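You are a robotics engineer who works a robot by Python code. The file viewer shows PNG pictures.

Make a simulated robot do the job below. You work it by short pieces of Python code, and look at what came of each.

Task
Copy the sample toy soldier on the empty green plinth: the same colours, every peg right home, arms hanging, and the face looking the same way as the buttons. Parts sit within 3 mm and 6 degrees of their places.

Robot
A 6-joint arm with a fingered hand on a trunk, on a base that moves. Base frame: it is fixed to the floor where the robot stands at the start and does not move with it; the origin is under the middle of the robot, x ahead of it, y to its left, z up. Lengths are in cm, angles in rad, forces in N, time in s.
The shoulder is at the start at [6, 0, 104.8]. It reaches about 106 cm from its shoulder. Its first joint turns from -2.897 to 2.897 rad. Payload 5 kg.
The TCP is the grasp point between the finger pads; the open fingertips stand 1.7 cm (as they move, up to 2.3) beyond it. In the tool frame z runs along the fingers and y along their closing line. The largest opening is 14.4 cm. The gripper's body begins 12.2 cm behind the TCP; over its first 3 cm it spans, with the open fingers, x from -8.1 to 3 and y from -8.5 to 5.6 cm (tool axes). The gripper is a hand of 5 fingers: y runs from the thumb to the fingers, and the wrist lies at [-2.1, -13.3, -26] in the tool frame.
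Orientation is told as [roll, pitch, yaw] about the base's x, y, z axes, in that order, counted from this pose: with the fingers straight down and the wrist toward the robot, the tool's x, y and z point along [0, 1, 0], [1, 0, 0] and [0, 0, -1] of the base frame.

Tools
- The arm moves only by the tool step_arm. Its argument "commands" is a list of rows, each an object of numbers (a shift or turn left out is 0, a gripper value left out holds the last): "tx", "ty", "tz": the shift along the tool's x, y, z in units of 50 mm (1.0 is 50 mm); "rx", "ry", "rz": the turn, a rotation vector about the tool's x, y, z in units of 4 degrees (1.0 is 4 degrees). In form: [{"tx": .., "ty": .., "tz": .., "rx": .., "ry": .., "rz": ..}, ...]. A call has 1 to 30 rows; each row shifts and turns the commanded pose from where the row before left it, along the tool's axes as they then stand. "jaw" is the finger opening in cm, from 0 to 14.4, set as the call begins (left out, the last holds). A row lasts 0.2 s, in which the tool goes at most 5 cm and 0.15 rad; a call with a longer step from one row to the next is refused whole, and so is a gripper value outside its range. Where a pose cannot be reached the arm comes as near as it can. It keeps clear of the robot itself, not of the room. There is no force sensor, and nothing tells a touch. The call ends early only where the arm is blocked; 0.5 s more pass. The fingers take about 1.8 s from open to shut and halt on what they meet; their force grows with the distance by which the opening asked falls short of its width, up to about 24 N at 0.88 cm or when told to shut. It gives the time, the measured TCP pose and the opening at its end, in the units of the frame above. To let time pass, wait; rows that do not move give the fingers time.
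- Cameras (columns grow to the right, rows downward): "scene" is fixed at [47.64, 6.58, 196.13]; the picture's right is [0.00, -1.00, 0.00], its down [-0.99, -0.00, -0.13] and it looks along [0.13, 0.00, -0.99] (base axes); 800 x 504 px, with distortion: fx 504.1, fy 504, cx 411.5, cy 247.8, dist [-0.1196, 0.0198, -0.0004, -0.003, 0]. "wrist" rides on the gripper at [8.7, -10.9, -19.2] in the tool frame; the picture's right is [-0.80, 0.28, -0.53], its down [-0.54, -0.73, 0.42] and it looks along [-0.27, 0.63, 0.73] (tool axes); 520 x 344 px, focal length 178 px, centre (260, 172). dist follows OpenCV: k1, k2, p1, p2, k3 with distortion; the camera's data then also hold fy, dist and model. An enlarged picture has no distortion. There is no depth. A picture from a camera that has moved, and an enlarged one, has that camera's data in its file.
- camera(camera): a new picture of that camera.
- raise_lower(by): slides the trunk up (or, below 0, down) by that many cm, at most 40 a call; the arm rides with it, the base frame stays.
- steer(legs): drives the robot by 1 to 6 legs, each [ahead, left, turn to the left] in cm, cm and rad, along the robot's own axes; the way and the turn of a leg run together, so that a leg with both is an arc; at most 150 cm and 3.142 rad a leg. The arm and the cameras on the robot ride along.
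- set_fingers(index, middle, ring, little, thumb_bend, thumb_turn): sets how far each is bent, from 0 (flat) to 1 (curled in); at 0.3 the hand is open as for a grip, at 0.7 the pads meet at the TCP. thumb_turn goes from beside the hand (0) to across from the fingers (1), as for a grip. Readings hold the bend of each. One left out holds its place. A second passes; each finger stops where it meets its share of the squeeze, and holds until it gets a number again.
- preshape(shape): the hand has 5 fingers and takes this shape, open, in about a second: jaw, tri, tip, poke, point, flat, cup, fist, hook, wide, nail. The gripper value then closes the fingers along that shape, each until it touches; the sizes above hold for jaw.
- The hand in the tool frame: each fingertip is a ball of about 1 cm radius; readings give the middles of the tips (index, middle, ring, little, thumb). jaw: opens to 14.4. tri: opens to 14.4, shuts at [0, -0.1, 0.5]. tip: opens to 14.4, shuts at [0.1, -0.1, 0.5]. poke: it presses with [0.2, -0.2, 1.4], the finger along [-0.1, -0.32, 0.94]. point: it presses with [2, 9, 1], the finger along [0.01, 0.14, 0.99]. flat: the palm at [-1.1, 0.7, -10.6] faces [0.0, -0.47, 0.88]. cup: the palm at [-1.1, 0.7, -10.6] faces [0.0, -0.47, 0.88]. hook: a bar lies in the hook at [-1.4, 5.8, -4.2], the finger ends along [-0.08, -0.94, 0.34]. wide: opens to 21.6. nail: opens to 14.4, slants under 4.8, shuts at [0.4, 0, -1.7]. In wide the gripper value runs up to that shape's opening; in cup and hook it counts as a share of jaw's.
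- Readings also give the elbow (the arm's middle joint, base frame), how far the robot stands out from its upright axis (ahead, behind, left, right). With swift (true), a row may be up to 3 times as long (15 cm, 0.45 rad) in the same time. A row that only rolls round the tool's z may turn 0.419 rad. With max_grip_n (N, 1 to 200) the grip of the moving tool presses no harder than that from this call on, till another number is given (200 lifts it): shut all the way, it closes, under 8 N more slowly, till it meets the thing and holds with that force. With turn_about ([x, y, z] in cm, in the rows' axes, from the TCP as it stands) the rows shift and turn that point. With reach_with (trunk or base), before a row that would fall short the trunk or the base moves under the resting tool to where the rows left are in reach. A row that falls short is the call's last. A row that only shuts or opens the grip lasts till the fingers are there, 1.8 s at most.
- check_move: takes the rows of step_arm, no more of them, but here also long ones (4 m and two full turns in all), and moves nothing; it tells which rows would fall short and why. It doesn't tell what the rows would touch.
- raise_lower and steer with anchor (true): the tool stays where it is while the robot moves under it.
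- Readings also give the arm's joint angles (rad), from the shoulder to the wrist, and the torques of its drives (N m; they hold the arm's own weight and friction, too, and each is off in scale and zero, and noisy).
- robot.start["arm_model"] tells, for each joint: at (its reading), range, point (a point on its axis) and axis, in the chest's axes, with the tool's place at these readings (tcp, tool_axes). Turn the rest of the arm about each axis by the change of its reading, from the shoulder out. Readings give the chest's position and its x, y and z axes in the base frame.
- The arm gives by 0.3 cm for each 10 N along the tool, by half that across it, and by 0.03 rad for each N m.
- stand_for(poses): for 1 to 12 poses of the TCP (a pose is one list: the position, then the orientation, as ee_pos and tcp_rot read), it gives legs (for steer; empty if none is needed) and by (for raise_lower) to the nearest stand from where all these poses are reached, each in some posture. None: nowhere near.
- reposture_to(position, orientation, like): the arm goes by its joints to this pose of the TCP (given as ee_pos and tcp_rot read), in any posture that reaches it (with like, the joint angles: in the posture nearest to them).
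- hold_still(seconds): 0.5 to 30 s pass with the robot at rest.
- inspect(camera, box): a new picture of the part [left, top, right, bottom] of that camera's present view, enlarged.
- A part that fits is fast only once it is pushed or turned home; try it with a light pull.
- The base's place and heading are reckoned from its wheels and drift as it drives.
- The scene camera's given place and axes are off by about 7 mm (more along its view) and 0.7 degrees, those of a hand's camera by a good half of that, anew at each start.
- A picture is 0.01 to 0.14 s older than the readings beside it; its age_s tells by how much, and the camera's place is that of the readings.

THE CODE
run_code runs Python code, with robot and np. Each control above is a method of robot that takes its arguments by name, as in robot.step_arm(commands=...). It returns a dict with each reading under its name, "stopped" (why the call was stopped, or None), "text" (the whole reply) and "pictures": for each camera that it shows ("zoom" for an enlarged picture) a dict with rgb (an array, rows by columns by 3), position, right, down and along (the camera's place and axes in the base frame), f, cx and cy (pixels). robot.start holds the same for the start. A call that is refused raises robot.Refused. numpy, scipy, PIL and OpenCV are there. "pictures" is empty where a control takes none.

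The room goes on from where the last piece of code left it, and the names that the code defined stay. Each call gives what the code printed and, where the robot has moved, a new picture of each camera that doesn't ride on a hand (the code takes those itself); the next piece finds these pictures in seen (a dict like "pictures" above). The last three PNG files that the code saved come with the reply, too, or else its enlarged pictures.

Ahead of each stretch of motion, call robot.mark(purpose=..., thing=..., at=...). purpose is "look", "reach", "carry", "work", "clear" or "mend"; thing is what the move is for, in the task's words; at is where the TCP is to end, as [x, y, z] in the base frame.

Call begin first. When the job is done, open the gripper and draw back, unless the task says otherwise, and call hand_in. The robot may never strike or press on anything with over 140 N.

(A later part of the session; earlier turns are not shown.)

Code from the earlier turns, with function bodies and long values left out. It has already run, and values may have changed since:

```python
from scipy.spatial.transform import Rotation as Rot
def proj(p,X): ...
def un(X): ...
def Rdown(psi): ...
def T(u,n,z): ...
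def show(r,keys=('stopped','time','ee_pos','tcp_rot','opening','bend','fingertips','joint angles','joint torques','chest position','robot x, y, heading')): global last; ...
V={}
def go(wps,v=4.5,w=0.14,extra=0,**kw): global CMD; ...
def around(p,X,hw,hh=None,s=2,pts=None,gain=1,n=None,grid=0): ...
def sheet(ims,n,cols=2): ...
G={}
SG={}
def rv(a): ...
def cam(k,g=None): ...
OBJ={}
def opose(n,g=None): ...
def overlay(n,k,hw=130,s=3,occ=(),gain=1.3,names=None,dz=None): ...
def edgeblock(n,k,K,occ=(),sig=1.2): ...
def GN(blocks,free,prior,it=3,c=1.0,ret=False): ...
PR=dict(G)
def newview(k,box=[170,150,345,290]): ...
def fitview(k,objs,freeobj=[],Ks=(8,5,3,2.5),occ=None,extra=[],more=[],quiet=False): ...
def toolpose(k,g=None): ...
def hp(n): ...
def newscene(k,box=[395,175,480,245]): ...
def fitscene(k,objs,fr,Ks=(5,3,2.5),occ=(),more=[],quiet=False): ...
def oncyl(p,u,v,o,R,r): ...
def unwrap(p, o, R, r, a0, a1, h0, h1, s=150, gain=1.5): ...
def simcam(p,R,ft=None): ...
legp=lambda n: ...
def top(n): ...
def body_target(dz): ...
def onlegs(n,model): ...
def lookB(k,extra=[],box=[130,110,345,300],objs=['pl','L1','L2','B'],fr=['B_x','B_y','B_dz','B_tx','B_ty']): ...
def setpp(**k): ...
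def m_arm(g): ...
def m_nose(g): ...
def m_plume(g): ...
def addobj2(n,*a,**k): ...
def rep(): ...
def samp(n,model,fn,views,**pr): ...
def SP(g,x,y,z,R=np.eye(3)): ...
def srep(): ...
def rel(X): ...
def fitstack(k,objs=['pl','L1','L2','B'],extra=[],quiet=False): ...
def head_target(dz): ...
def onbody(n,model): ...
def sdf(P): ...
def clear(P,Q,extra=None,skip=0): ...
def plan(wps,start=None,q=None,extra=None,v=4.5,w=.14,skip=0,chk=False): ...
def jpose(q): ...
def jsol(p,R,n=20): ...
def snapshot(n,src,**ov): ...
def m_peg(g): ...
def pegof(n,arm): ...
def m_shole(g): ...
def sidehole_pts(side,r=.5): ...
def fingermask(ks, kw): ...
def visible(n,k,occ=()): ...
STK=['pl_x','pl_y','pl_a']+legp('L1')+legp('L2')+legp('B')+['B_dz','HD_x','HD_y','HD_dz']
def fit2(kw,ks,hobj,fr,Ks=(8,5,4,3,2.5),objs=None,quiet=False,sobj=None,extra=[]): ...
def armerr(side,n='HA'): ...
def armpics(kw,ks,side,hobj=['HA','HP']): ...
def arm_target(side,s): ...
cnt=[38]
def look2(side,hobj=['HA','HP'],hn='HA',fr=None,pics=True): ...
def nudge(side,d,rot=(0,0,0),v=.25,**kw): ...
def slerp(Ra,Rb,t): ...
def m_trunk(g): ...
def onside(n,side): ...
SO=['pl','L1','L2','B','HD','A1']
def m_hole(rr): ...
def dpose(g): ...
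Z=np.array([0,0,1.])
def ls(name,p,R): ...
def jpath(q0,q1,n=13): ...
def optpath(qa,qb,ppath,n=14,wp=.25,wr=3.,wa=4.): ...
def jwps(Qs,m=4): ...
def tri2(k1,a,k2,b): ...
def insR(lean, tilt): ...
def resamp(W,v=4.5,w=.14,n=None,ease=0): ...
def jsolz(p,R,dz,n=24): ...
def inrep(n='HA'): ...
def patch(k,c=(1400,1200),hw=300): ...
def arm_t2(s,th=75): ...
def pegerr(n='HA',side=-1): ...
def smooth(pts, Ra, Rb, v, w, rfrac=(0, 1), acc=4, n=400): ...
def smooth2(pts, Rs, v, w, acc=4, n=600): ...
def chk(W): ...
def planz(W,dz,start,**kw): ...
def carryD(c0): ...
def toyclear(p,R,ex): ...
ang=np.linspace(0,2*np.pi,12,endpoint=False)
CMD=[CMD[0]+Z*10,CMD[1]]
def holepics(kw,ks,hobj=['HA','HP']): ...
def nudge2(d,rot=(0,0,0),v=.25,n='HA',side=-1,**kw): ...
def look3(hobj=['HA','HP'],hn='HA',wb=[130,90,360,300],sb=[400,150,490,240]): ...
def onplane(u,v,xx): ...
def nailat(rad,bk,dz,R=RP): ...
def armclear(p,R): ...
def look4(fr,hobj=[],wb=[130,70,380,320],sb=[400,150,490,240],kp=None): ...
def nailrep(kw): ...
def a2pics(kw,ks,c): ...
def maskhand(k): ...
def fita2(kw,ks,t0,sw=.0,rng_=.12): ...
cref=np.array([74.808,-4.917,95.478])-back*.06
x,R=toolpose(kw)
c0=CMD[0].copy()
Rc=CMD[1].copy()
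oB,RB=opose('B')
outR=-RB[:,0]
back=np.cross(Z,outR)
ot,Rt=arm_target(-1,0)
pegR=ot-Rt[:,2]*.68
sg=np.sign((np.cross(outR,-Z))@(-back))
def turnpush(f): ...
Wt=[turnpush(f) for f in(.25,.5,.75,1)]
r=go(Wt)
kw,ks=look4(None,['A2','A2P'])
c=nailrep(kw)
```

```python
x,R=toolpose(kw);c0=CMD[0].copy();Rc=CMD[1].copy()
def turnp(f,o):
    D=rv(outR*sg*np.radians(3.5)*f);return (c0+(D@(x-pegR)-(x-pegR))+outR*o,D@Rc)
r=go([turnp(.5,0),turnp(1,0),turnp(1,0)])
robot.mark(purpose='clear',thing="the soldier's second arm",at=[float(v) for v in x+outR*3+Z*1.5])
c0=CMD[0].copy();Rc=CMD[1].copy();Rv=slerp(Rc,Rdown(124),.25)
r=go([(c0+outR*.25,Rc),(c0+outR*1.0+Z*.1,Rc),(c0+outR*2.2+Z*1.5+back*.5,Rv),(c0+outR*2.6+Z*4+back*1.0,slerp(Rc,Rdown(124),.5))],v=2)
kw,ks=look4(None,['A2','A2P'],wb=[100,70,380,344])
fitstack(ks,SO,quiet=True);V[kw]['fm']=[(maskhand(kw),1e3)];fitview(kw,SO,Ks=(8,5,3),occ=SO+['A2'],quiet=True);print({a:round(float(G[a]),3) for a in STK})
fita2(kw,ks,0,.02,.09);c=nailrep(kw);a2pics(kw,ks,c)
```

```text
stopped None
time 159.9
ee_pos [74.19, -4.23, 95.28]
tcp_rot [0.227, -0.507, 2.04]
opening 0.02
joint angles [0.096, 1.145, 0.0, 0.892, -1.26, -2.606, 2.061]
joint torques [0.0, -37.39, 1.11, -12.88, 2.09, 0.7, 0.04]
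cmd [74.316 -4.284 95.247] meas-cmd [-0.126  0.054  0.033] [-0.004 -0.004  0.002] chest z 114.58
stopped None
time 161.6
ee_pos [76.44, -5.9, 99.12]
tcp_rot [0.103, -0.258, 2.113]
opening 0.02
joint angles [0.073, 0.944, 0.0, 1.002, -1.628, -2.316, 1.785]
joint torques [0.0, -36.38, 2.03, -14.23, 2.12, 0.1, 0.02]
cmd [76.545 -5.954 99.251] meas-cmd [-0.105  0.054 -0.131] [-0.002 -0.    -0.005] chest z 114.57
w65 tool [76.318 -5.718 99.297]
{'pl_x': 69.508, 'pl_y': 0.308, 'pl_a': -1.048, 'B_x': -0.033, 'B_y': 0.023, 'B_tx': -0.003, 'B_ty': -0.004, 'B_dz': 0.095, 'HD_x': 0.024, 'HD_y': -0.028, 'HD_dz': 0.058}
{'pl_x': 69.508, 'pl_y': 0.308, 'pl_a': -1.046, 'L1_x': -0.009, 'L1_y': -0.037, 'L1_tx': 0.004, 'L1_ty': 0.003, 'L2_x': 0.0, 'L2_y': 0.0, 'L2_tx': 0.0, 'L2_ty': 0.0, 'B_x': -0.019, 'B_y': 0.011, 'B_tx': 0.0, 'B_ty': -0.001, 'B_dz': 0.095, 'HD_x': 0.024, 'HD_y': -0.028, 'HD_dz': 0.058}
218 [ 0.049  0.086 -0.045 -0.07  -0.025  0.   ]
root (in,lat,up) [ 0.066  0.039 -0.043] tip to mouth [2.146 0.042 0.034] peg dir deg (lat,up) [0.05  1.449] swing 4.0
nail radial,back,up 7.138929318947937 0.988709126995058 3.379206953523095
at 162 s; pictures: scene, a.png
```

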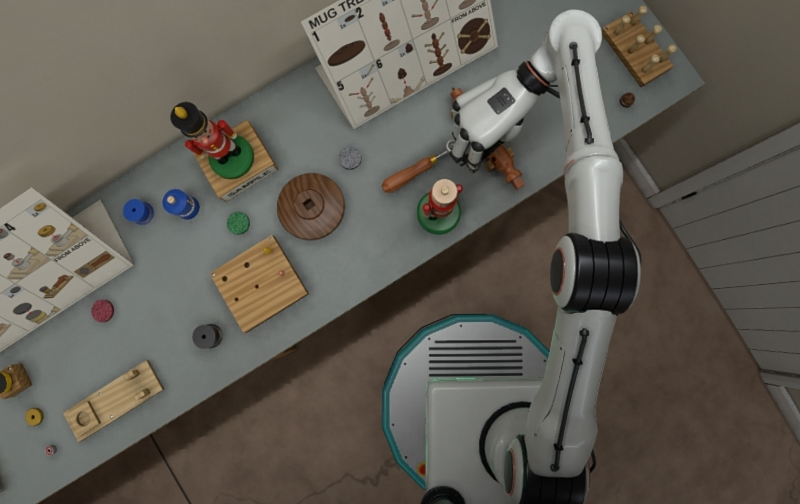

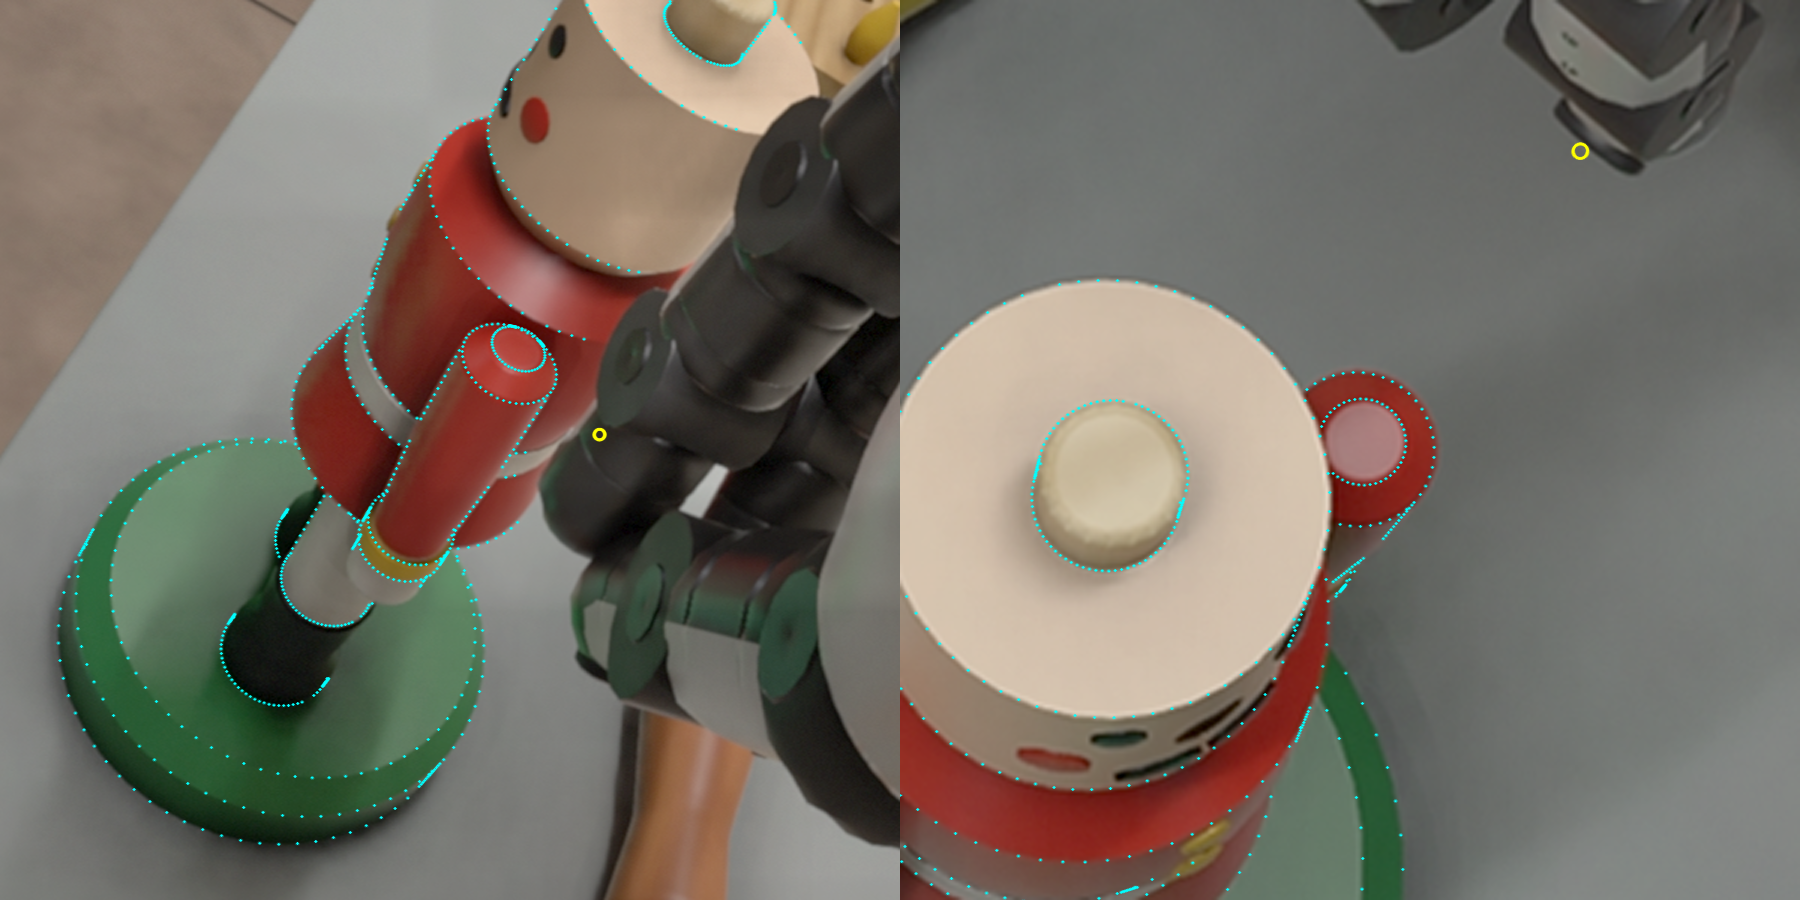

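```python
oB,RB=opose('B');outR=-RB[:,0];back=np.cross(Z,outR);ot,Rt=arm_target(-1,0);pegR=ot-Rt[:,2]*.68
RN=insR(13,27);bI=np.array([1.45,.45,.6])
def ballat(rad,bk,z,R=RN):
    q=oB+outR*rad+back*bk;q[2]=z;return q-R@bI
exF=np.array([[*bI,.92],[1.5,1.5,.92,.08],[1.5,.85,1.7,.08],[-1.1,.45,.6,.92],[.15,-1,.42,1.1],[1.5,.95,-.5,.92],[1.55,2.05,-3.3,.97]]+[[2.45,1.4+1.02*np.cos(a),-1.55+1.02*np.sin(a),0] for a in ang]+[[2.7,2.7+1.1*np.cos(a),-5+1.1*np.sin(a),0] for a in ang])
def armclear(p,R,n='A2'):
    o2,R2=opose(n);P=p+exF[:,:3]@R.T-o2;t=P@R2[:,2];rr=np.linalg.norm(P-t[:,None]*R2[:,2],axis=1);pr=np.array(m_arm(G)['prof']);D=[]
    for a,b in zip(pr[:-1],pr[1:]):
        q=np.c_[rr,t];s=np.clip((q-a)@(b-a)/((b-a)@(b-a)),0,1);D.append(np.linalg.norm(q-a-s[:,None]*(b-a),axis=1))
    d=np.min(D,0)-exF[:,3];return round(float(d.min()),2),int(d.argmin())
def bodyclear(p,R):
    P=p+exF[:,:3]@R.T-oB;rr=np.hypot(P[:,0],P[:,1]);h=P[:,2];D=[]
    pr=np.array([(2.9,-7),(2.9,0),(2.55,2.1),(2.55,3),(2.89,5.07),(2.89,7.14),(1.8,7.97),(2.4,8.6),(2.4,12.3)])
    for a,b in zip(pr[:-1],pr[1:]):
        q=np.c_[rr,h];s=np.clip((q-a)@(b-a)/((b-a)@(b-a)),0,1);D.append(np.linalg.norm(q-a-s[:,None]*(b-a),axis=1))
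    d=np.min(D,0)-exF[:,3];return round(float(d.min()),2),int(d.argmin())
for bk in(2.5,2.2,2.05,1.85,1.7):print(bk,armclear(ballat(4.05,bk,89.7),RN),bodyclear(ballat(4.05,bk,89.7),RN))
x,R=toolpose(kw);dp=CMD[0]-x;Dm=CMD[1]@R.T
Wn=smooth2([x,ballat(6.6,2.6,94.5,slerp(R,RN,.6)),ballat(5.0,3.0,90.6),ballat(4.15,2.6,89.75),ballat(4.05,2.3,89.7)],[R,slerp(R,RN,.6),RN,RN,RN],1.8,.09,acc=2)
print([(armclear(*w)[0],bodyclear(*w)[0]) for w in Wn])
Wn=[(p+dp,Dm@R_) for p,R_ in Wn];plan(Wn,v=4.9,w=.149,chk=True)
```

```text
2.5 (0.47, 0) (0.94, 2)
2.2 (0.18, 0) (0.77, 2)
2.05 (0.03, 0) (0.7, 2)
1.85 (-0.16, 0) (0.6, 1)
1.7 (-0.3, 0) (0.52, 1)
[(3.1, 4.3), (2.58, 3.91), (2.13, 3.39), (1.94, 3.07), (1.93, 2.91), (1.8, 2.62), (1.2, 2.02), (0.78, 1.26), (0.28, 0.83)]
rows 9 max err 0.00 max dq 0.10 min|q5| 2.35 end [ 0.05   1.278  0.767 -1.368 -2.484  2.006]
{'toy': (0.2, 8, 0), 'trunk': (5.1, 7, 8), 'burner': (5.5, 7, 2)}
every row is in reach
fingertips at the last pose, as now bent (base frame): [[73.9, -2.0, 89.6], [76.0, -0.7, 89.1], [82.4, -3.1, 96.6], [84.1, -2.6, 96.8], [75.5, -2.4, 88.9]]
at 162 s; pictures: scene
```

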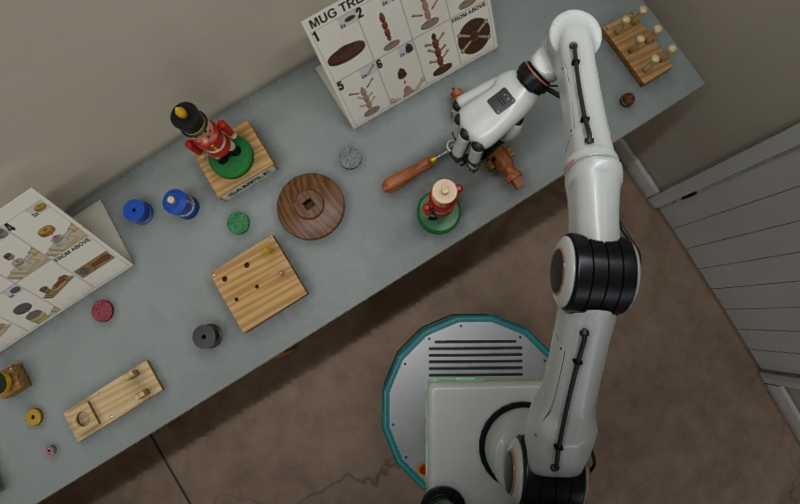

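```python
robot.mark(purpose='work',thing="the soldier's second arm, nudged to hang plumb",at=[float(v) for v in ballat(4.05,1.7,89.7)])
r=go(Wn+[(ballat(4.05,2.05,89.7)+dp,Dm@RN),(ballat(4.05,1.88,89.7)+dp,Dm@RN)],v=4.9,w=.149)
kw,ks=look4(None,['A2','A2P'],wb=[100,40,380,320])
fitstack(ks,SO,quiet=True);V[kw]['fm']=[(maskhand(kw),1e3)];fitview(kw,SO,Ks=(8,5,3),occ=SO+['A2'],quiet=True);print({a:round(float(G[a]),3) for a in STK})
fita2(kw,ks,0,.03,.09);x,R=toolpose(kw);c=x+R@bI;print('ball',(c-oB)@outR,(c-oB)@back,c[2],armclear(x,R));a2pics(kw,ks,c)
```

```text
stopped None
time 164.1
ee_pos [75.06, -2.25, 89.56]
tcp_rot [0.25, -0.46, 2.027]
opening 0.02
joint angles [0.056, 1.243, 0.0, 0.826, -1.407, -2.449, 1.953]
joint torques [-0.31, -38.21, 1.24, -13.3, 2.25, 0.26, 0.1]
cmd [75.041 -2.111 89.692] meas-cmd [ 0.019 -0.139 -0.132] [ 0.    -0.003  0.001] chest z 114.58
w66 tool [74.939 -2.03  89.74 ]
{'pl_x': 69.508, 'pl_y': 0.308, 'pl_a': -1.046, 'B_x': -0.019, 'B_y': 0.011, 'B_tx': 0.0, 'B_ty': -0.001, 'B_dz': 0.095, 'HD_x': 0.024, 'HD_y': -0.028, 'HD_dz': 0.058}
{'pl_x': 69.508, 'pl_y': 0.308, 'pl_a': -1.046, 'L1_x': -0.01, 'L1_y': -0.037, 'L1_tx': 0.004, 'L1_ty': 0.003, 'L2_x': 0.0, 'L2_y': 0.0, 'L2_tx': 0.0, 'L2_ty': 0.0, 'B_x': -0.018, 'B_y': 0.011, 'B_tx': 0.0, 'B_ty': -0.001, 'B_dz': 0.095, 'HD_x': 0.024, 'HD_y': -0.028, 'HD_dz': 0.058}
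216 [ 0.032  0.098 -0.027 -0.069 -0.03   0.   ]
root (in,lat,up) [ 0.052  0.051 -0.025] tip to mouth [2.132 0.054 0.068] peg dir deg (lat,up) [0.06  1.741] swing 4.0
ball 4.219481326827171 1.8801757502519887 89.7374650338607 (-0.06, 0)
at 164 s; pictures: scene, a.png
```

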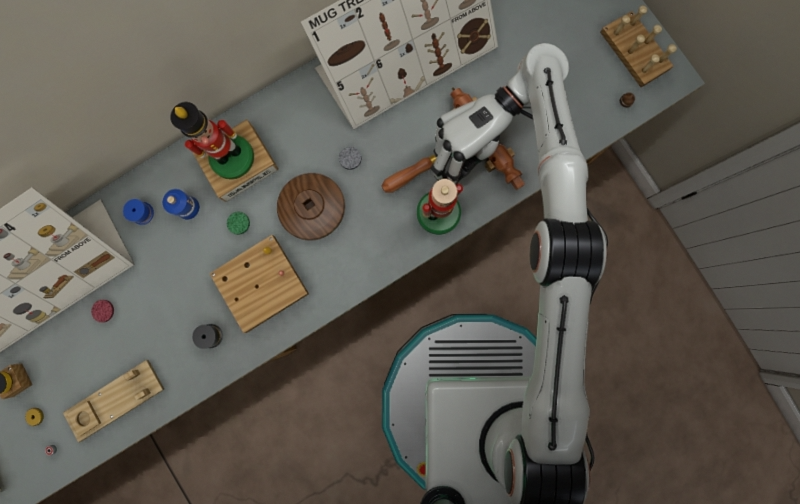

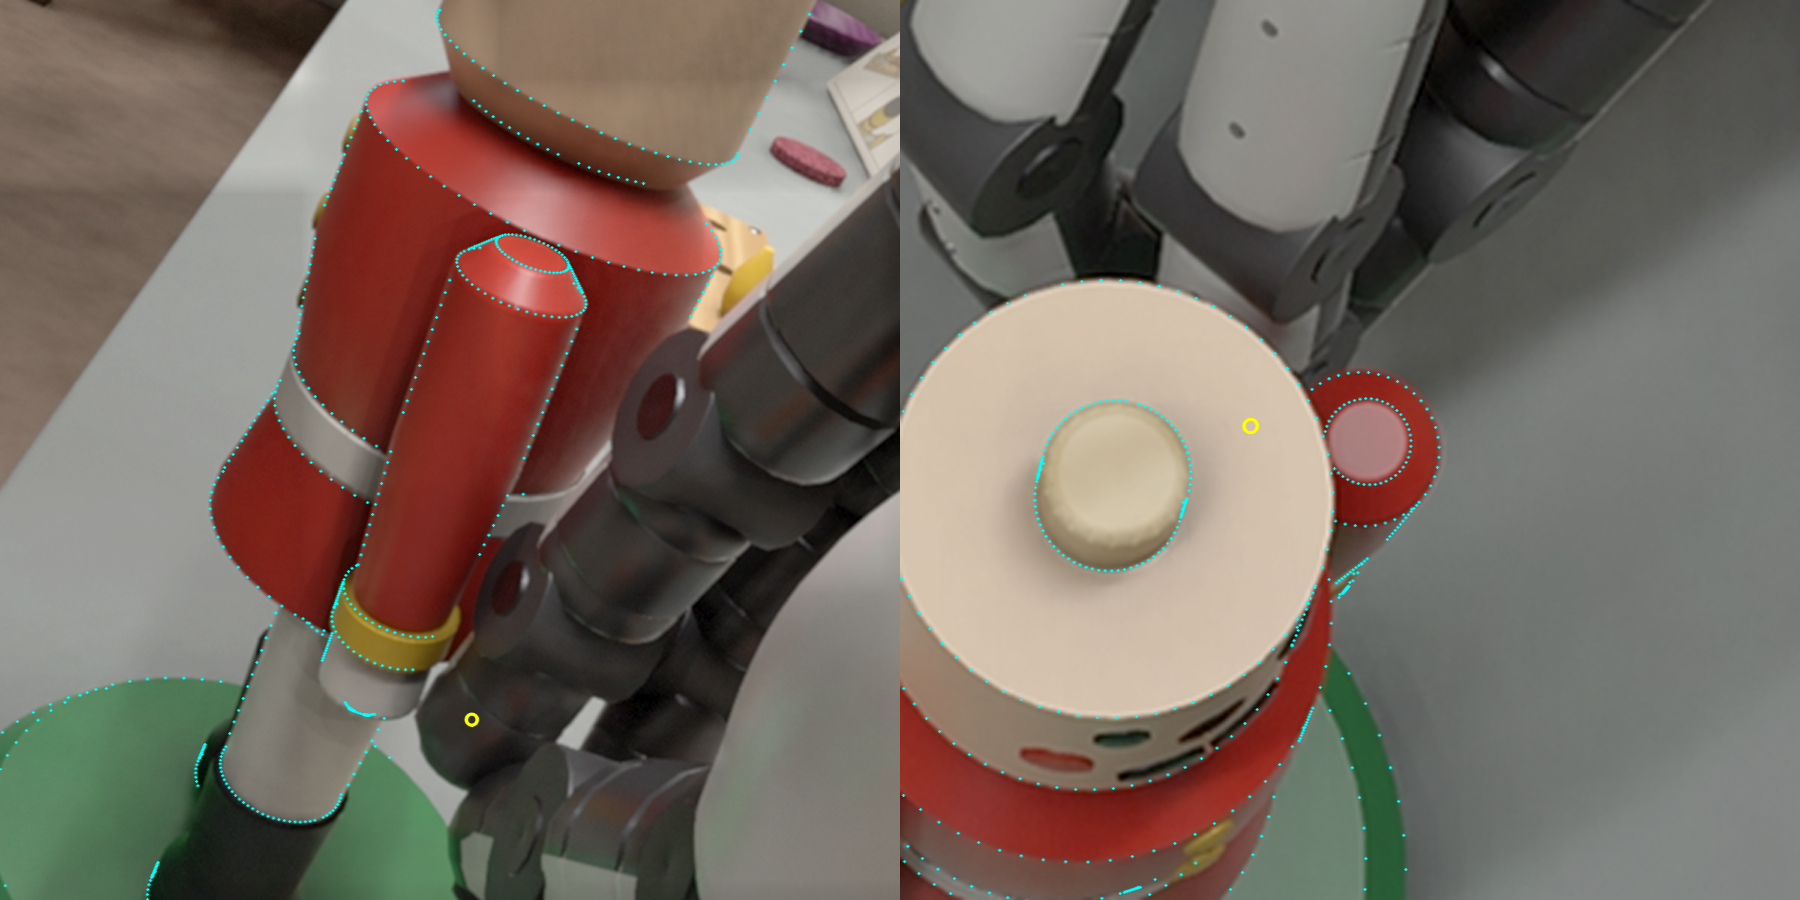

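```python
c0=CMD[0].copy();Rc=CMD[1].copy()
r=go([(c0-back*.42-outR*.1,Rc)],v=.15)
kw,ks=look4(None,['A2','A2P'],wb=[100,40,380,320])
fitstack(ks,SO,quiet=True);V[kw]['fm']=[(maskhand(kw),1e3)];fitview(kw,SO,Ks=(8,5,3),occ=SO+['A2'],quiet=True);print({a:round(float(G[a]),3) for a in STK})
fita2(kw,ks,0,.02,.09);x,R=toolpose(kw);c=x+R@bI;print('ball',(c-oB)@outR,(c-oB)@back,c[2],armclear(x,R));a2pics(kw,ks,c)
```

```text
stopped None
time 165.2
ee_pos [74.57, -2.18, 89.67]
tcp_rot [0.252, -0.46, 2.027]
opening 0.02
joint angles [0.056, 1.227, 0.0, 0.859, -1.426, -2.428, 1.925]
joint torques [-0.17, -38.8, 1.34, -12.88, 2.05, 0.37, 0.0]
cmd [74.632 -2.249 89.692] meas-cmd [-0.062  0.069 -0.022] [-0.001 -0.002  0.002] chest z 114.58
w67 tool [74.524 -2.034 89.722]
{'pl_x': 69.508, 'pl_y': 0.308, 'pl_a': -1.046, 'B_x': -0.018, 'B_y': 0.011, 'B_tx': 0.0, 'B_ty': -0.001, 'B_dz': 0.095, 'HD_x': 0.024, 'HD_y': -0.028, 'HD_dz': 0.058}
{'pl_x': 69.508, 'pl_y': 0.308, 'pl_a': -1.046, 'L1_x': -0.011, 'L1_y': -0.038, 'L1_tx': 0.004, 'L1_ty': 0.003, 'L2_x': 0.0, 'L2_y': 0.0, 'L2_tx': 0.0, 'L2_ty': 0.0, 'B_x': -0.018, 'B_y': 0.011, 'B_tx': 0.0, 'B_ty': -0.001, 'B_dz': 0.095, 'HD_x': 0.024, 'HD_y': -0.028, 'HD_dz': 0.058}
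231 [-0.016  0.046 -0.019  0.001 -0.028 -0.   ]
root (in,lat,up) [ 0.003  0.047 -0.019] tip to mouth [2.083 0.047 0.067] peg dir deg (lat,up) [-0.     1.623] swing -0.0
ball 4.0025238339167 1.526117194515815 89.72129627551948 (-0.09, 0)
at 165 s; pictures: scene, a.png
```

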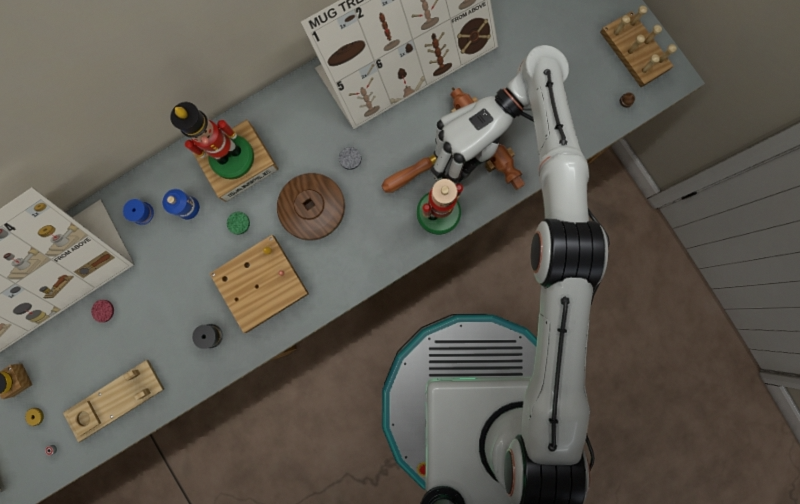

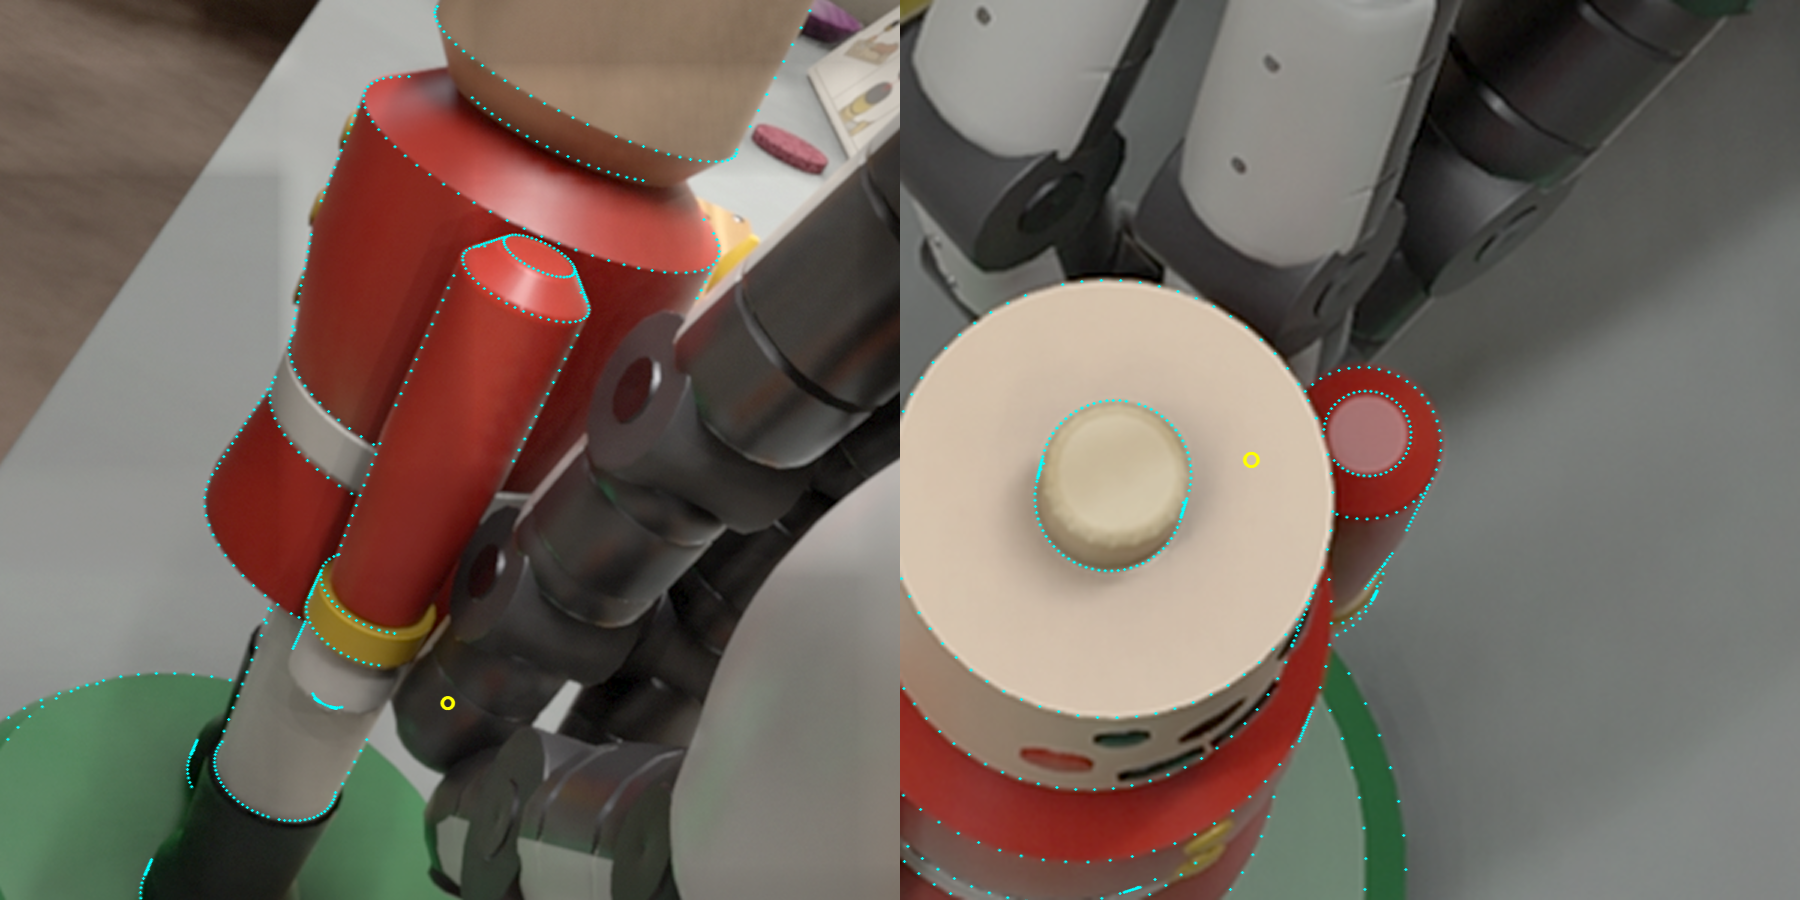

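```python
SO=['pl','L1','L2','B','HD','A1','A2']
for a in hp('A2'):PR[a]=G[a]
for a in hp('A1'):PR[a]=G[a]
SG['A1_t0']=.3;fitscene(ks,['A1'],hp('A1'),Ks=(6,4,3,2.5),occ=SO)
oN,RNo=opose('nose');print('nose',oN,un(oN),OBJ['nose'].get('views'))
ims=[overlay('nose',k,60,5,gain=1.4) for k in('w47','w43')]+[around(cam(k),oN+Z*.6,60,s=5,gain=1.4) for k in('w47','w43')]
sheet(ims,'a.png',4)
oH,RH=opose('HD');nh=oH+Z*2.58-back*3.55
def Rins(beta,rho):
    # peg along +back; rho: side the hand comes from (0 above, 90 the toy's right as seen from the robot)
    b=np.radians(beta);d=-Z*np.cos(np.radians(rho))-outR*np.sin(np.radians(rho))
    z=np.cos(b)*back+np.sin(b)*d;x=np.sin(b)*back-np.cos(b)*d;return np.stack([x,np.cross(z,x),z],1)
def Rpick(beta,psi):return Rdown(psi)@rv([0,-np.radians(beta),0])
print(Rpick(45,0).T@-Z,Rins(45,0).T@back)
np.set_printoptions(precision=2)
for beta in(45,):
    for rho in range(-30,181,30):print('ins',beta,rho,[np.round(q,2).tolist() for q in jsol(nh,Rins(beta,rho),24)])
    for psi in range(0,360,30):print('pick',beta,psi,[np.round(q,2).tolist() for q in jsol(oN+Z*1.5,Rpick(beta,psi),24)])
```

```text
[(('A1', 'sv67'), 226, 0.54)]
{'A1_t0': (-0.024, 0.009), 'A1_t1': (0.017, 0.01), 'A1_t2': (-0.001, 0.04), 'A1_r0': (-0.04, 0.002), 'A1_r1': (-0.023, 0.002), 'A1_r2': (0.0, 0.0)}
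nose [55.151 36.24  82.711] [-0.963 65.985 82.711] ['s', 'w3', 'w4']
[0.707 0.    0.707] [ 0.707 -0.     0.707]
ins 45 -30 []
ins 45 0 []
ins 45 30 []
ins 45 60 [[0.12, 0.05, 2.42, 0.94, 0.69, 0.39], [0.12, 0.05, 2.42, -1.85, -0.69, -2.39]]
ins 45 90 [[0.29, 0.35, 2.25, 0.8, 1.25, 0.28], [0.29, 0.35, 2.25, -1.65, -1.25, -2.17]]
ins 45 120 [[0.36, 0.67, 2.09, 0.67, 1.75, 0.19], [0.36, 0.67, 2.09, -1.4, -1.75, -1.87]]
ins 45 150 [[0.34, 0.96, 1.99, 0.5, 2.28, 0.03], [0.34, 0.96, 1.99, -0.99, -2.28, -1.46]]
ins 45 180 []
pick 45 0 [[-1.26, 1.23, 0.91, -1.45, 1.9, 0.63]]
pick 45 30 [[-1.32, 0.94, 1.48, -1.53, 1.32, 0.92], [-1.32, 0.94, 1.48, 2.35, -1.32, -1.48]]
pick 45 60 [[-1.29, 0.74, 1.9, -1.98, 0.91, 1.26], [-1.29, 0.74, 1.9, 1.64, -0.91, -1.4]]
pick 45 90 [[-1.12, 0.62, 2.16, 0.62, -0.73, -1.02]]
pick 45 120 [[-0.85, 0.61, 2.18, 2.27, 0.79, 2.17], [-0.85, 0.61, 2.18, -0.47, -0.79, -0.56]]
pick 45 150 [[-0.66, 0.72, 1.95, 1.3, 1.03, 2.43], [-0.66, 0.72, 1.95, -1.29, -1.03, -0.16]]
pick 45 180 [[-0.62, 0.91, 1.55, 0.61, 1.46, 2.41], [-0.62, 0.91, 1.55, -1.69, -1.46, 0.11]]
pick 45 210 [[-0.67, 1.18, 1.01, 0.01, 2.05, 2.12], [-0.67, 1.18, 1.0, -1.75, -2.05, 0.36]]
pick 45 240 []
pick 45 270 []
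pick 45 300 []
pick 45 330 []
at 165 s; pictures: none, as the robot has not moved
```

```python
ims=[overlay('nose',k,50,5,gain=1.4) for k in('w47','w43','w53')]+[around(cam(k),oN+Z*.67,50,s=5,gain=1.4) for k in('w47','w43','w53')]
print([i.shape for i in ims]);sheet(ims,'n1.png',3)
p=cam('w46');sheet([around(p,np.array([79.3,46.5,104.8]),80,s=6,gain=1.3)],'n2.png',1)
```

```text
[(500, 500, 3), (500, 500, 3), (500, 500, 3), (500, 500, 3), (500, 500, 3), (500, 500, 3)]
at 165 s; pictures: n1.png, n2.png
```

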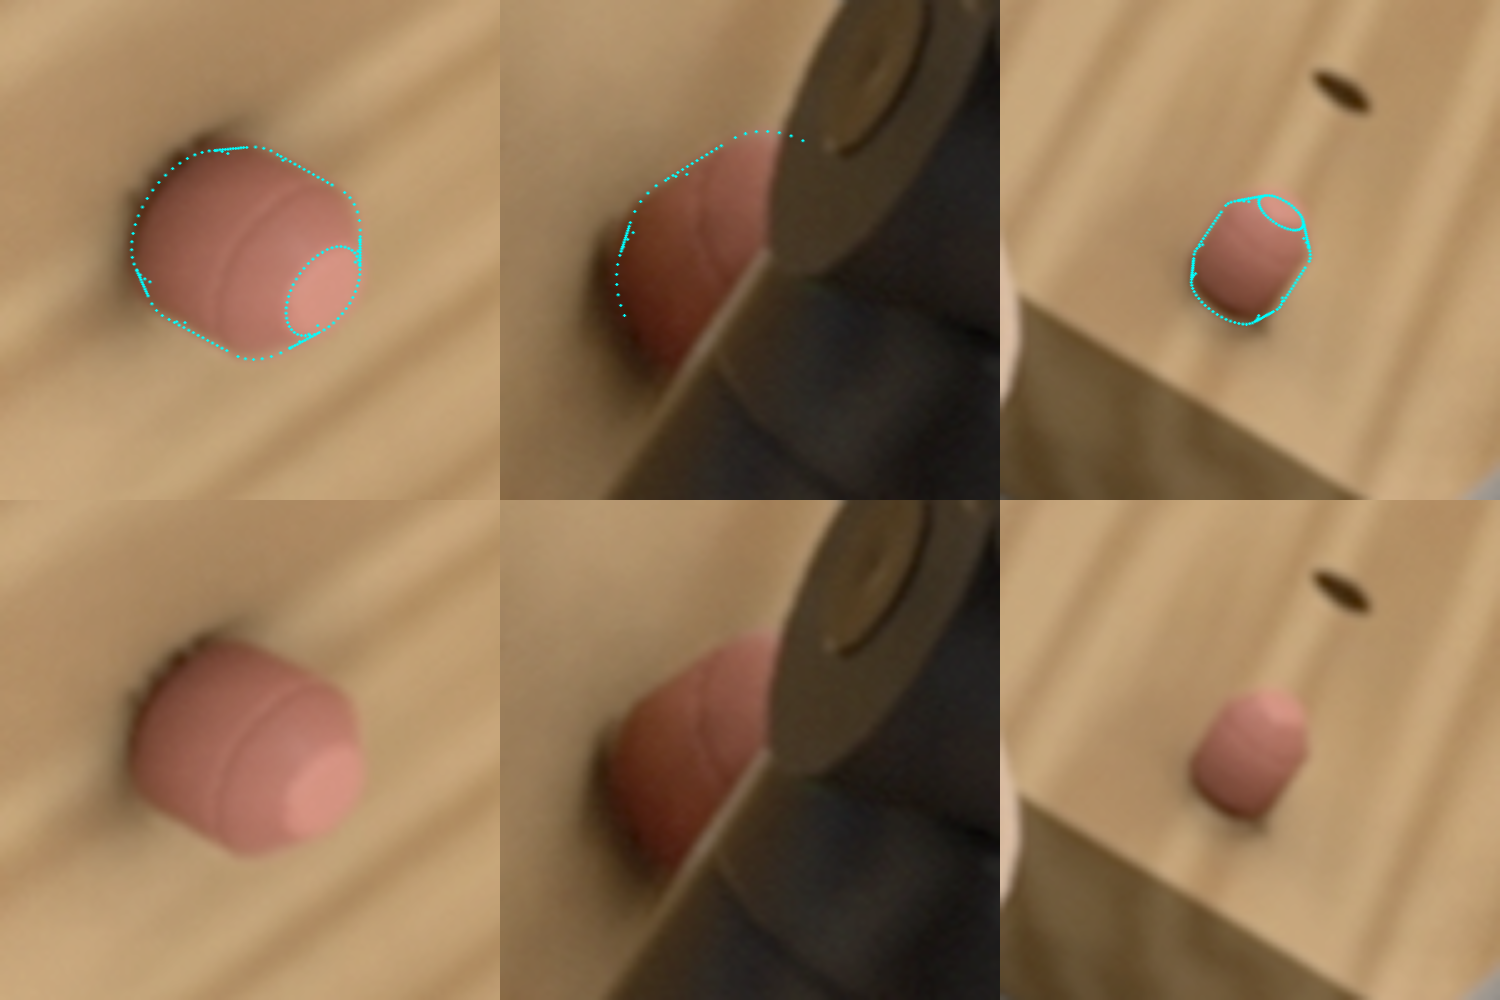

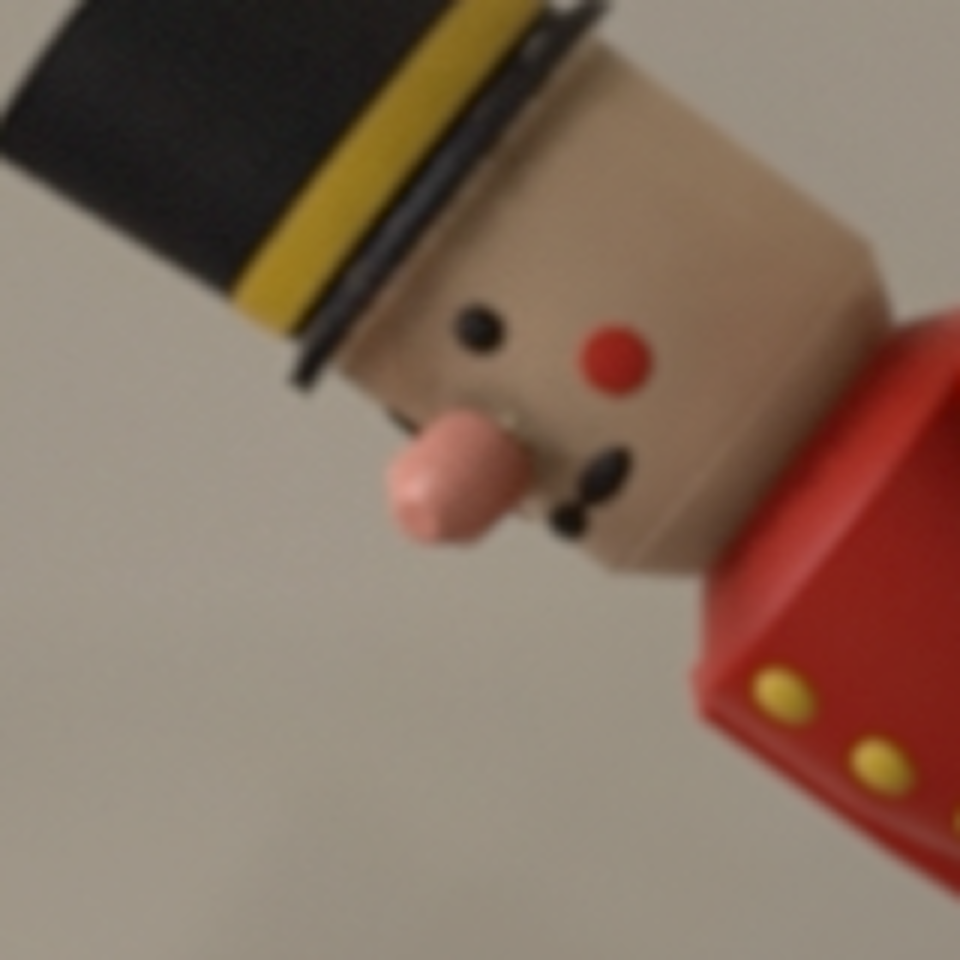

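```python
np.set_printoptions(precision=3)
def m_nose2(g):
    pr=[(g['N_r0'],0),(g['N_r1'],g['N_h1']),(g['N_r2'],g['N_h2']),(g['N_r3'],g['N_h3']),(g['N_r4'],g['N_h4'])]
    return dict(prof=pr,circ=[pr[0]+(0,'sil'),pr[1]+(0,'sil'),pr[2]+(0,'sil'),pr[3]+(0,'sil'),pr[4]],sil=[0,1,2,3],small=True)
setpp(N_r0=(.5,.08),N_r1=(.62,.05),N_h1=(.22,.1),N_r2=(.61,.05),N_h2=(.72,.05),N_r3=(.55,.05),N_h3=(1.08,.1),N_r4=(.31,.05),N_h4=(1.37,.1))
OBJ['nose']['m']=m_nose2
vs=['w47','w3','w4','w53','w45']
ims=[]
for k in vs:
    p=cam(k);u,v=proj(p,oN+Z*.67)[0];print(k,u,v,np.linalg.norm(p['position']-oN),np.degrees(np.arcsin((p['position']-oN)[2]/np.linalg.norm(p['position']-oN))))
    ims.append(overlay('nose',k,45,5,gain=1.5))
ims+=[around(cam(k),oN+Z*.67,45,s=5,gain=1.5) for k in vs];sheet(ims,'n1.png',5)
```

```text
w47 1164.6054405491927 1357.283673954144 40.92129315952565 40.450819610933905
w3 846.6747363755974 1080.72479346289 37.72904277998885 68.00471299100874
w4 1437.2058444157137 1660.8474189442034 34.40132201290881 63.89784921450039
w53 1690.0957294757259 794.6191637189713 67.2021009092724 27.492438760901464
w45 1498.6850906722032 1083.4798453355324 30.983683283989592 50.58323199754326
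at 165 s; pictures: none, as the robot has not moved
```

```python
_sheet0=sheet;_sc=[0]
def sheet(ims,n,cols=2):
    _sc[0]+=1;_sheet0(ims,f'p{_sc[0]}_{n}',cols)
sheet(ims,'n.png',5)
```

```text
at 165 s; pictures: none, as the robot has not moved
```

```python
sheet([ims[i] for i in(0,1,2,4,5,6,7,9)],'n.png',4)
```

```text
at 165 s; pictures: p2_n.png
```

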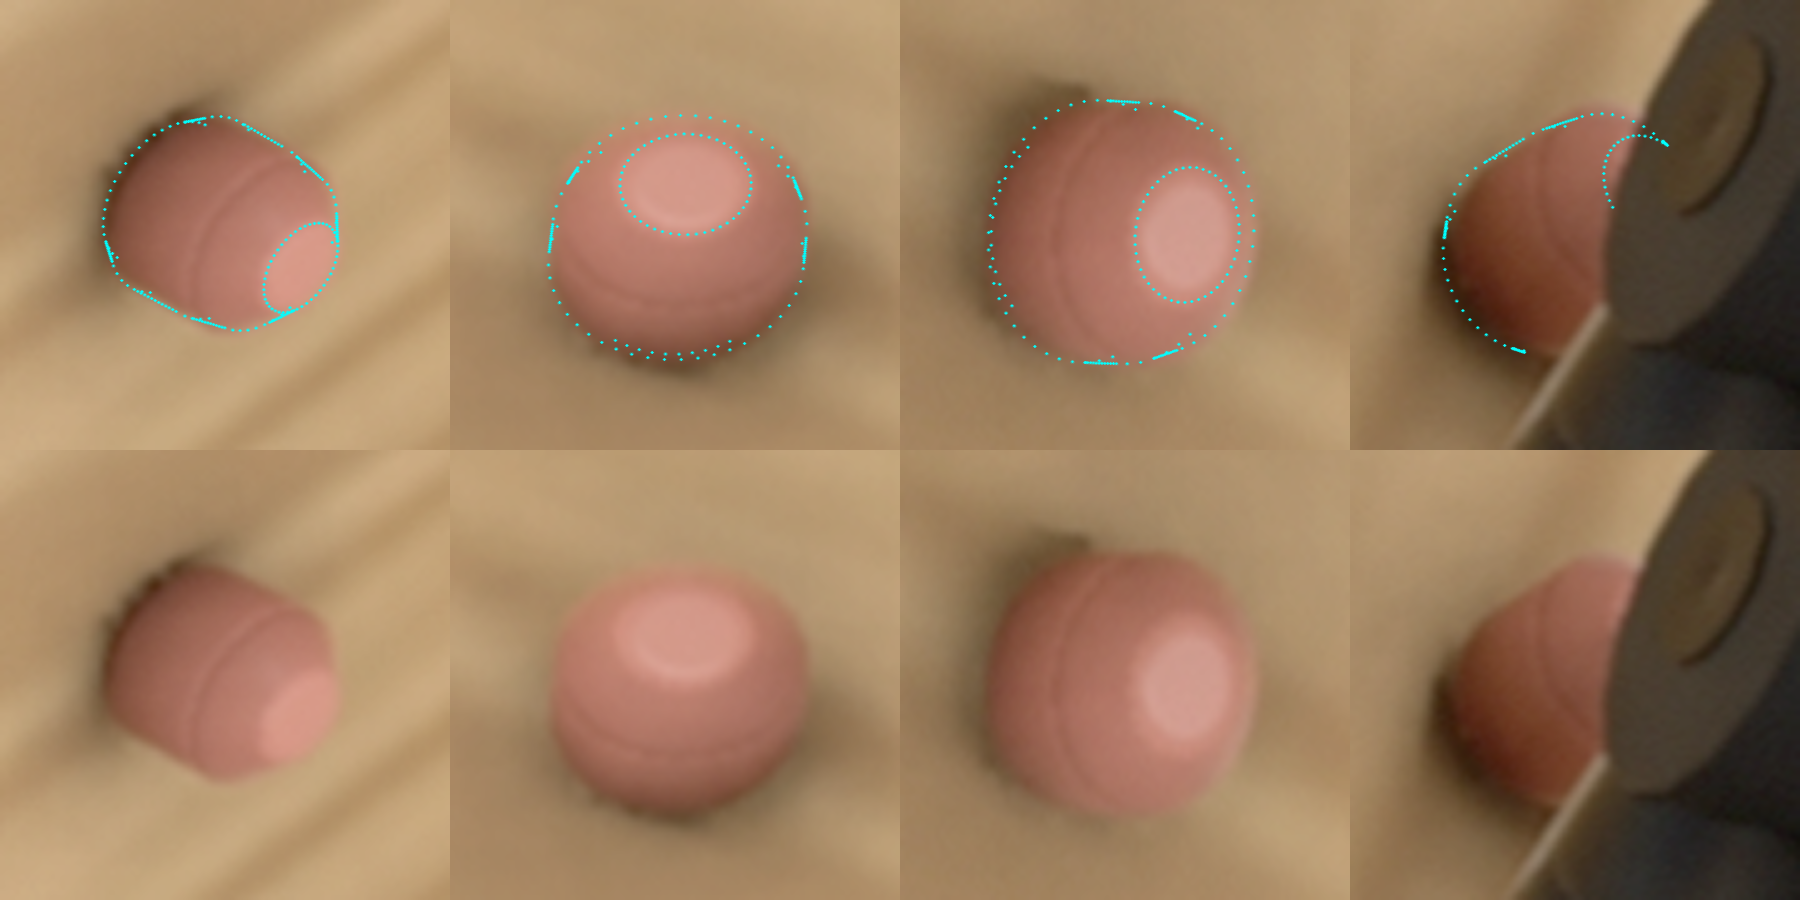

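```python
OBJ['nose']['m']=m_nose
BETA=50;RHO=105
RpN=Rpick(BETA,148);cT=np.array([.2,-.15,.5])     # pinch centre in the tool frame
pN=oN+Z*1.07-RpN@cT
x,R=toolpose('w67');dp=CMD[0]-x;Dm=CMD[1]@R.T
Rb1=slerp(R,Rdown(124),.5)
Wb=smooth2([x,ballat(4.5,2.5,89.9),ballat(6.2,4.2,92.5,slerp(R,Rdown(124),.25)),T(45.5,66.5,97.5)],[R,R,slerp(R,Rdown(124),.25),slerp(R,Rdown(124),.8)],2.5,.12,acc=2)
print([(armclear(*w)[0],bodyclear(*w)[0]) for w in Wb])
Wb=[(p+dp,Dm@R_) for p,R_ in Wb];Q=plan(Wb,v=4.9,w=.149)
def reachN(p0,Ra):
    return smooth2([p0,T(36,68.5,99),T(22,68,98.5),T(8,65,94.5),pN+Z*5.5-RpN[:,2]*1.5,pN+Z*2.6],[Ra,Rdown(124),slerp(Rdown(128),RpN,.2),slerp(Rdown(128),RpN,.7),RpN,RpN],4.5,.14,acc=2)
Wr=reachN(*Wb[-1]);Q=plan(Wr,start=list(Wb[-1]),q=Q[-1,:6],v=4.9,w=.149);print(len(Wr),Q[::3,:6])
RiN=Rins(BETA,RHO);piN=nh-back*4
for t in np.linspace(0,1,6):print(t,[np.round(q,2).tolist() for q in jsol((pN+Z*6)*(1-t)+piN*t,slerp(RpN,RiN,t),20) if q[4]<0])
print(np.degrees(np.linalg.norm(Rot.from_matrix(RiN@RpN.T).as_rotvec())))
```

```text
[(0.59, 1.0), (1.79, 2.22), (2.81, 3.11), (3.42, 3.85), (4.39, 4.58), (5.21, 4.86), (5.64, 5.04)]
rows 7 max err 0.00 max dq 0.15 min|q5| 2.14 end [-0.01   0.994  0.885 -1.81  -2.141  1.707]
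{'toy': (0.2, 0, 3), 'trunk': (5.1, 0, 8), 'burner': (5.7, 1, 2)}
rows 15 max err 0.00 max dq 0.26 min|q5| 1.05 end [-0.661  0.65   2.039 -1.155 -1.053 -0.291]
{'table': (4.4, 14, 0), 'board': (1.8, 14, 0), 'plume': (3.3, 14, 2), 'toy': (3.1, 0, 6)}
15 [[-0.031  0.959  0.934 -1.843 -2.087  1.679]
 [-0.21   0.749  1.226 -2.01  -1.752  1.547]
 [-0.365  0.584  1.538 -1.978 -1.47   1.221]
 [-0.494  0.45   1.934 -1.71  -1.12   0.513]
 [-0.651  0.534  2.096 -1.212 -1.051 -0.214]]
0.0 [[-0.66, 0.57, 2.06, -1.21, -1.05, -0.21]]
0.2 [[-0.5, 0.45, 2.24, -1.24, -1.08, -0.65]]
0.4 [[-0.29, 0.38, 2.36, -1.31, -1.16, -1.06]]
0.6000000000000001 [[-0.04, 0.37, 2.39, -1.42, -1.27, -1.45]]
0.8 [[0.21, 0.43, 2.32, -1.54, -1.41, -1.79]]
1.0 [[0.4, 0.52, 2.17, -1.61, -1.58, -2.06]]
99.94948245465797
at 165 s; pictures: none, as the robot has not moved
```

```python
robot.mark(purpose='clear',thing="the soldier's second arm",at=[float(v) for v in Wb[-1][0]])
r=go(Wb,v=4.9,w=.149)
robot.mark(purpose='reach',thing='the nose',at=[float(v) for v in pN])
r=robot.preshape(shape='tip');show(r,keys=('time','opening','fingertips'))
r=go(reachN(CMD[0],CMD[1]),v=4.9,w=.149,jaw=2.2,max_grip_n=5);print(r['fingertips'])
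newview('w68',[40,40,400,344]);newscene('s12',[400,150,490,240]);cnt[0]=69
sheet([overlay('nose','w68',450,1.3,names=['nose','plume','hoA','hoR','hoL','hat'],gain=1.4),overlay('B','s12',160,3,names=SO,occ=SO,dz=4)],'n.png',2) if 0 else None
sheet([overlay('nose','w68',450,1.1,names=['nose','plume','hoA','hoR','hoL','hat'],gain=1.4),overlay('B','s12',160,3,names=SO,occ=SO,dz=4)],'n.png',2)
```

```text
stopped None
time 166.8
ee_pos [80.44, -2.83, 97.44]
tcp_rot [0.049, -0.098, 2.152]
opening 0.02
joint angles [-0.009, 0.979, 0.0, 0.906, -1.817, -2.135, 1.698]
joint torques [0.14, -37.31, 1.33, -14.11, 1.88, 0.19, -0.02]
cmd [80.639 -2.9   97.471] meas-cmd [-0.199  0.07  -0.031] [-0.001  0.003  0.005] chest z 114.58
time 167.7
opening 13.43
fingertips [[0.2, 7.89, 0.47], [-1.24, -0.61, -6.48], [-3.48, -0.94, -8.41], [-5.07, -1.07, -9.17], [-0.03, -8.01, 0.36]]
stopped None
time 171.4
ee_pos [54.67, 36.19, 86.89]
tcp_rot [-0.867, -0.001, 2.584]
opening 2.08
joint angles [-0.661, 0.641, 0.0, 2.049, -1.155, -1.049, -0.286]
joint torques [-0.17, -28.4, 1.16, -9.35, 1.32, -1.78, 0.11]
cmd [54.889 36.103 86.856] meas-cmd [-0.219  0.087  0.034] [-0.004  0.004  0.001] chest z 114.59
[[0.05, 2.12, 0.6], [-1.18, -0.43, -6.66], [-3.45, -0.96, -7.87], [-5.13, -1.15, -8.79], [-0.04, -2.33, 0.36]]
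at 171 s; pictures: scene, p3_n.png
```

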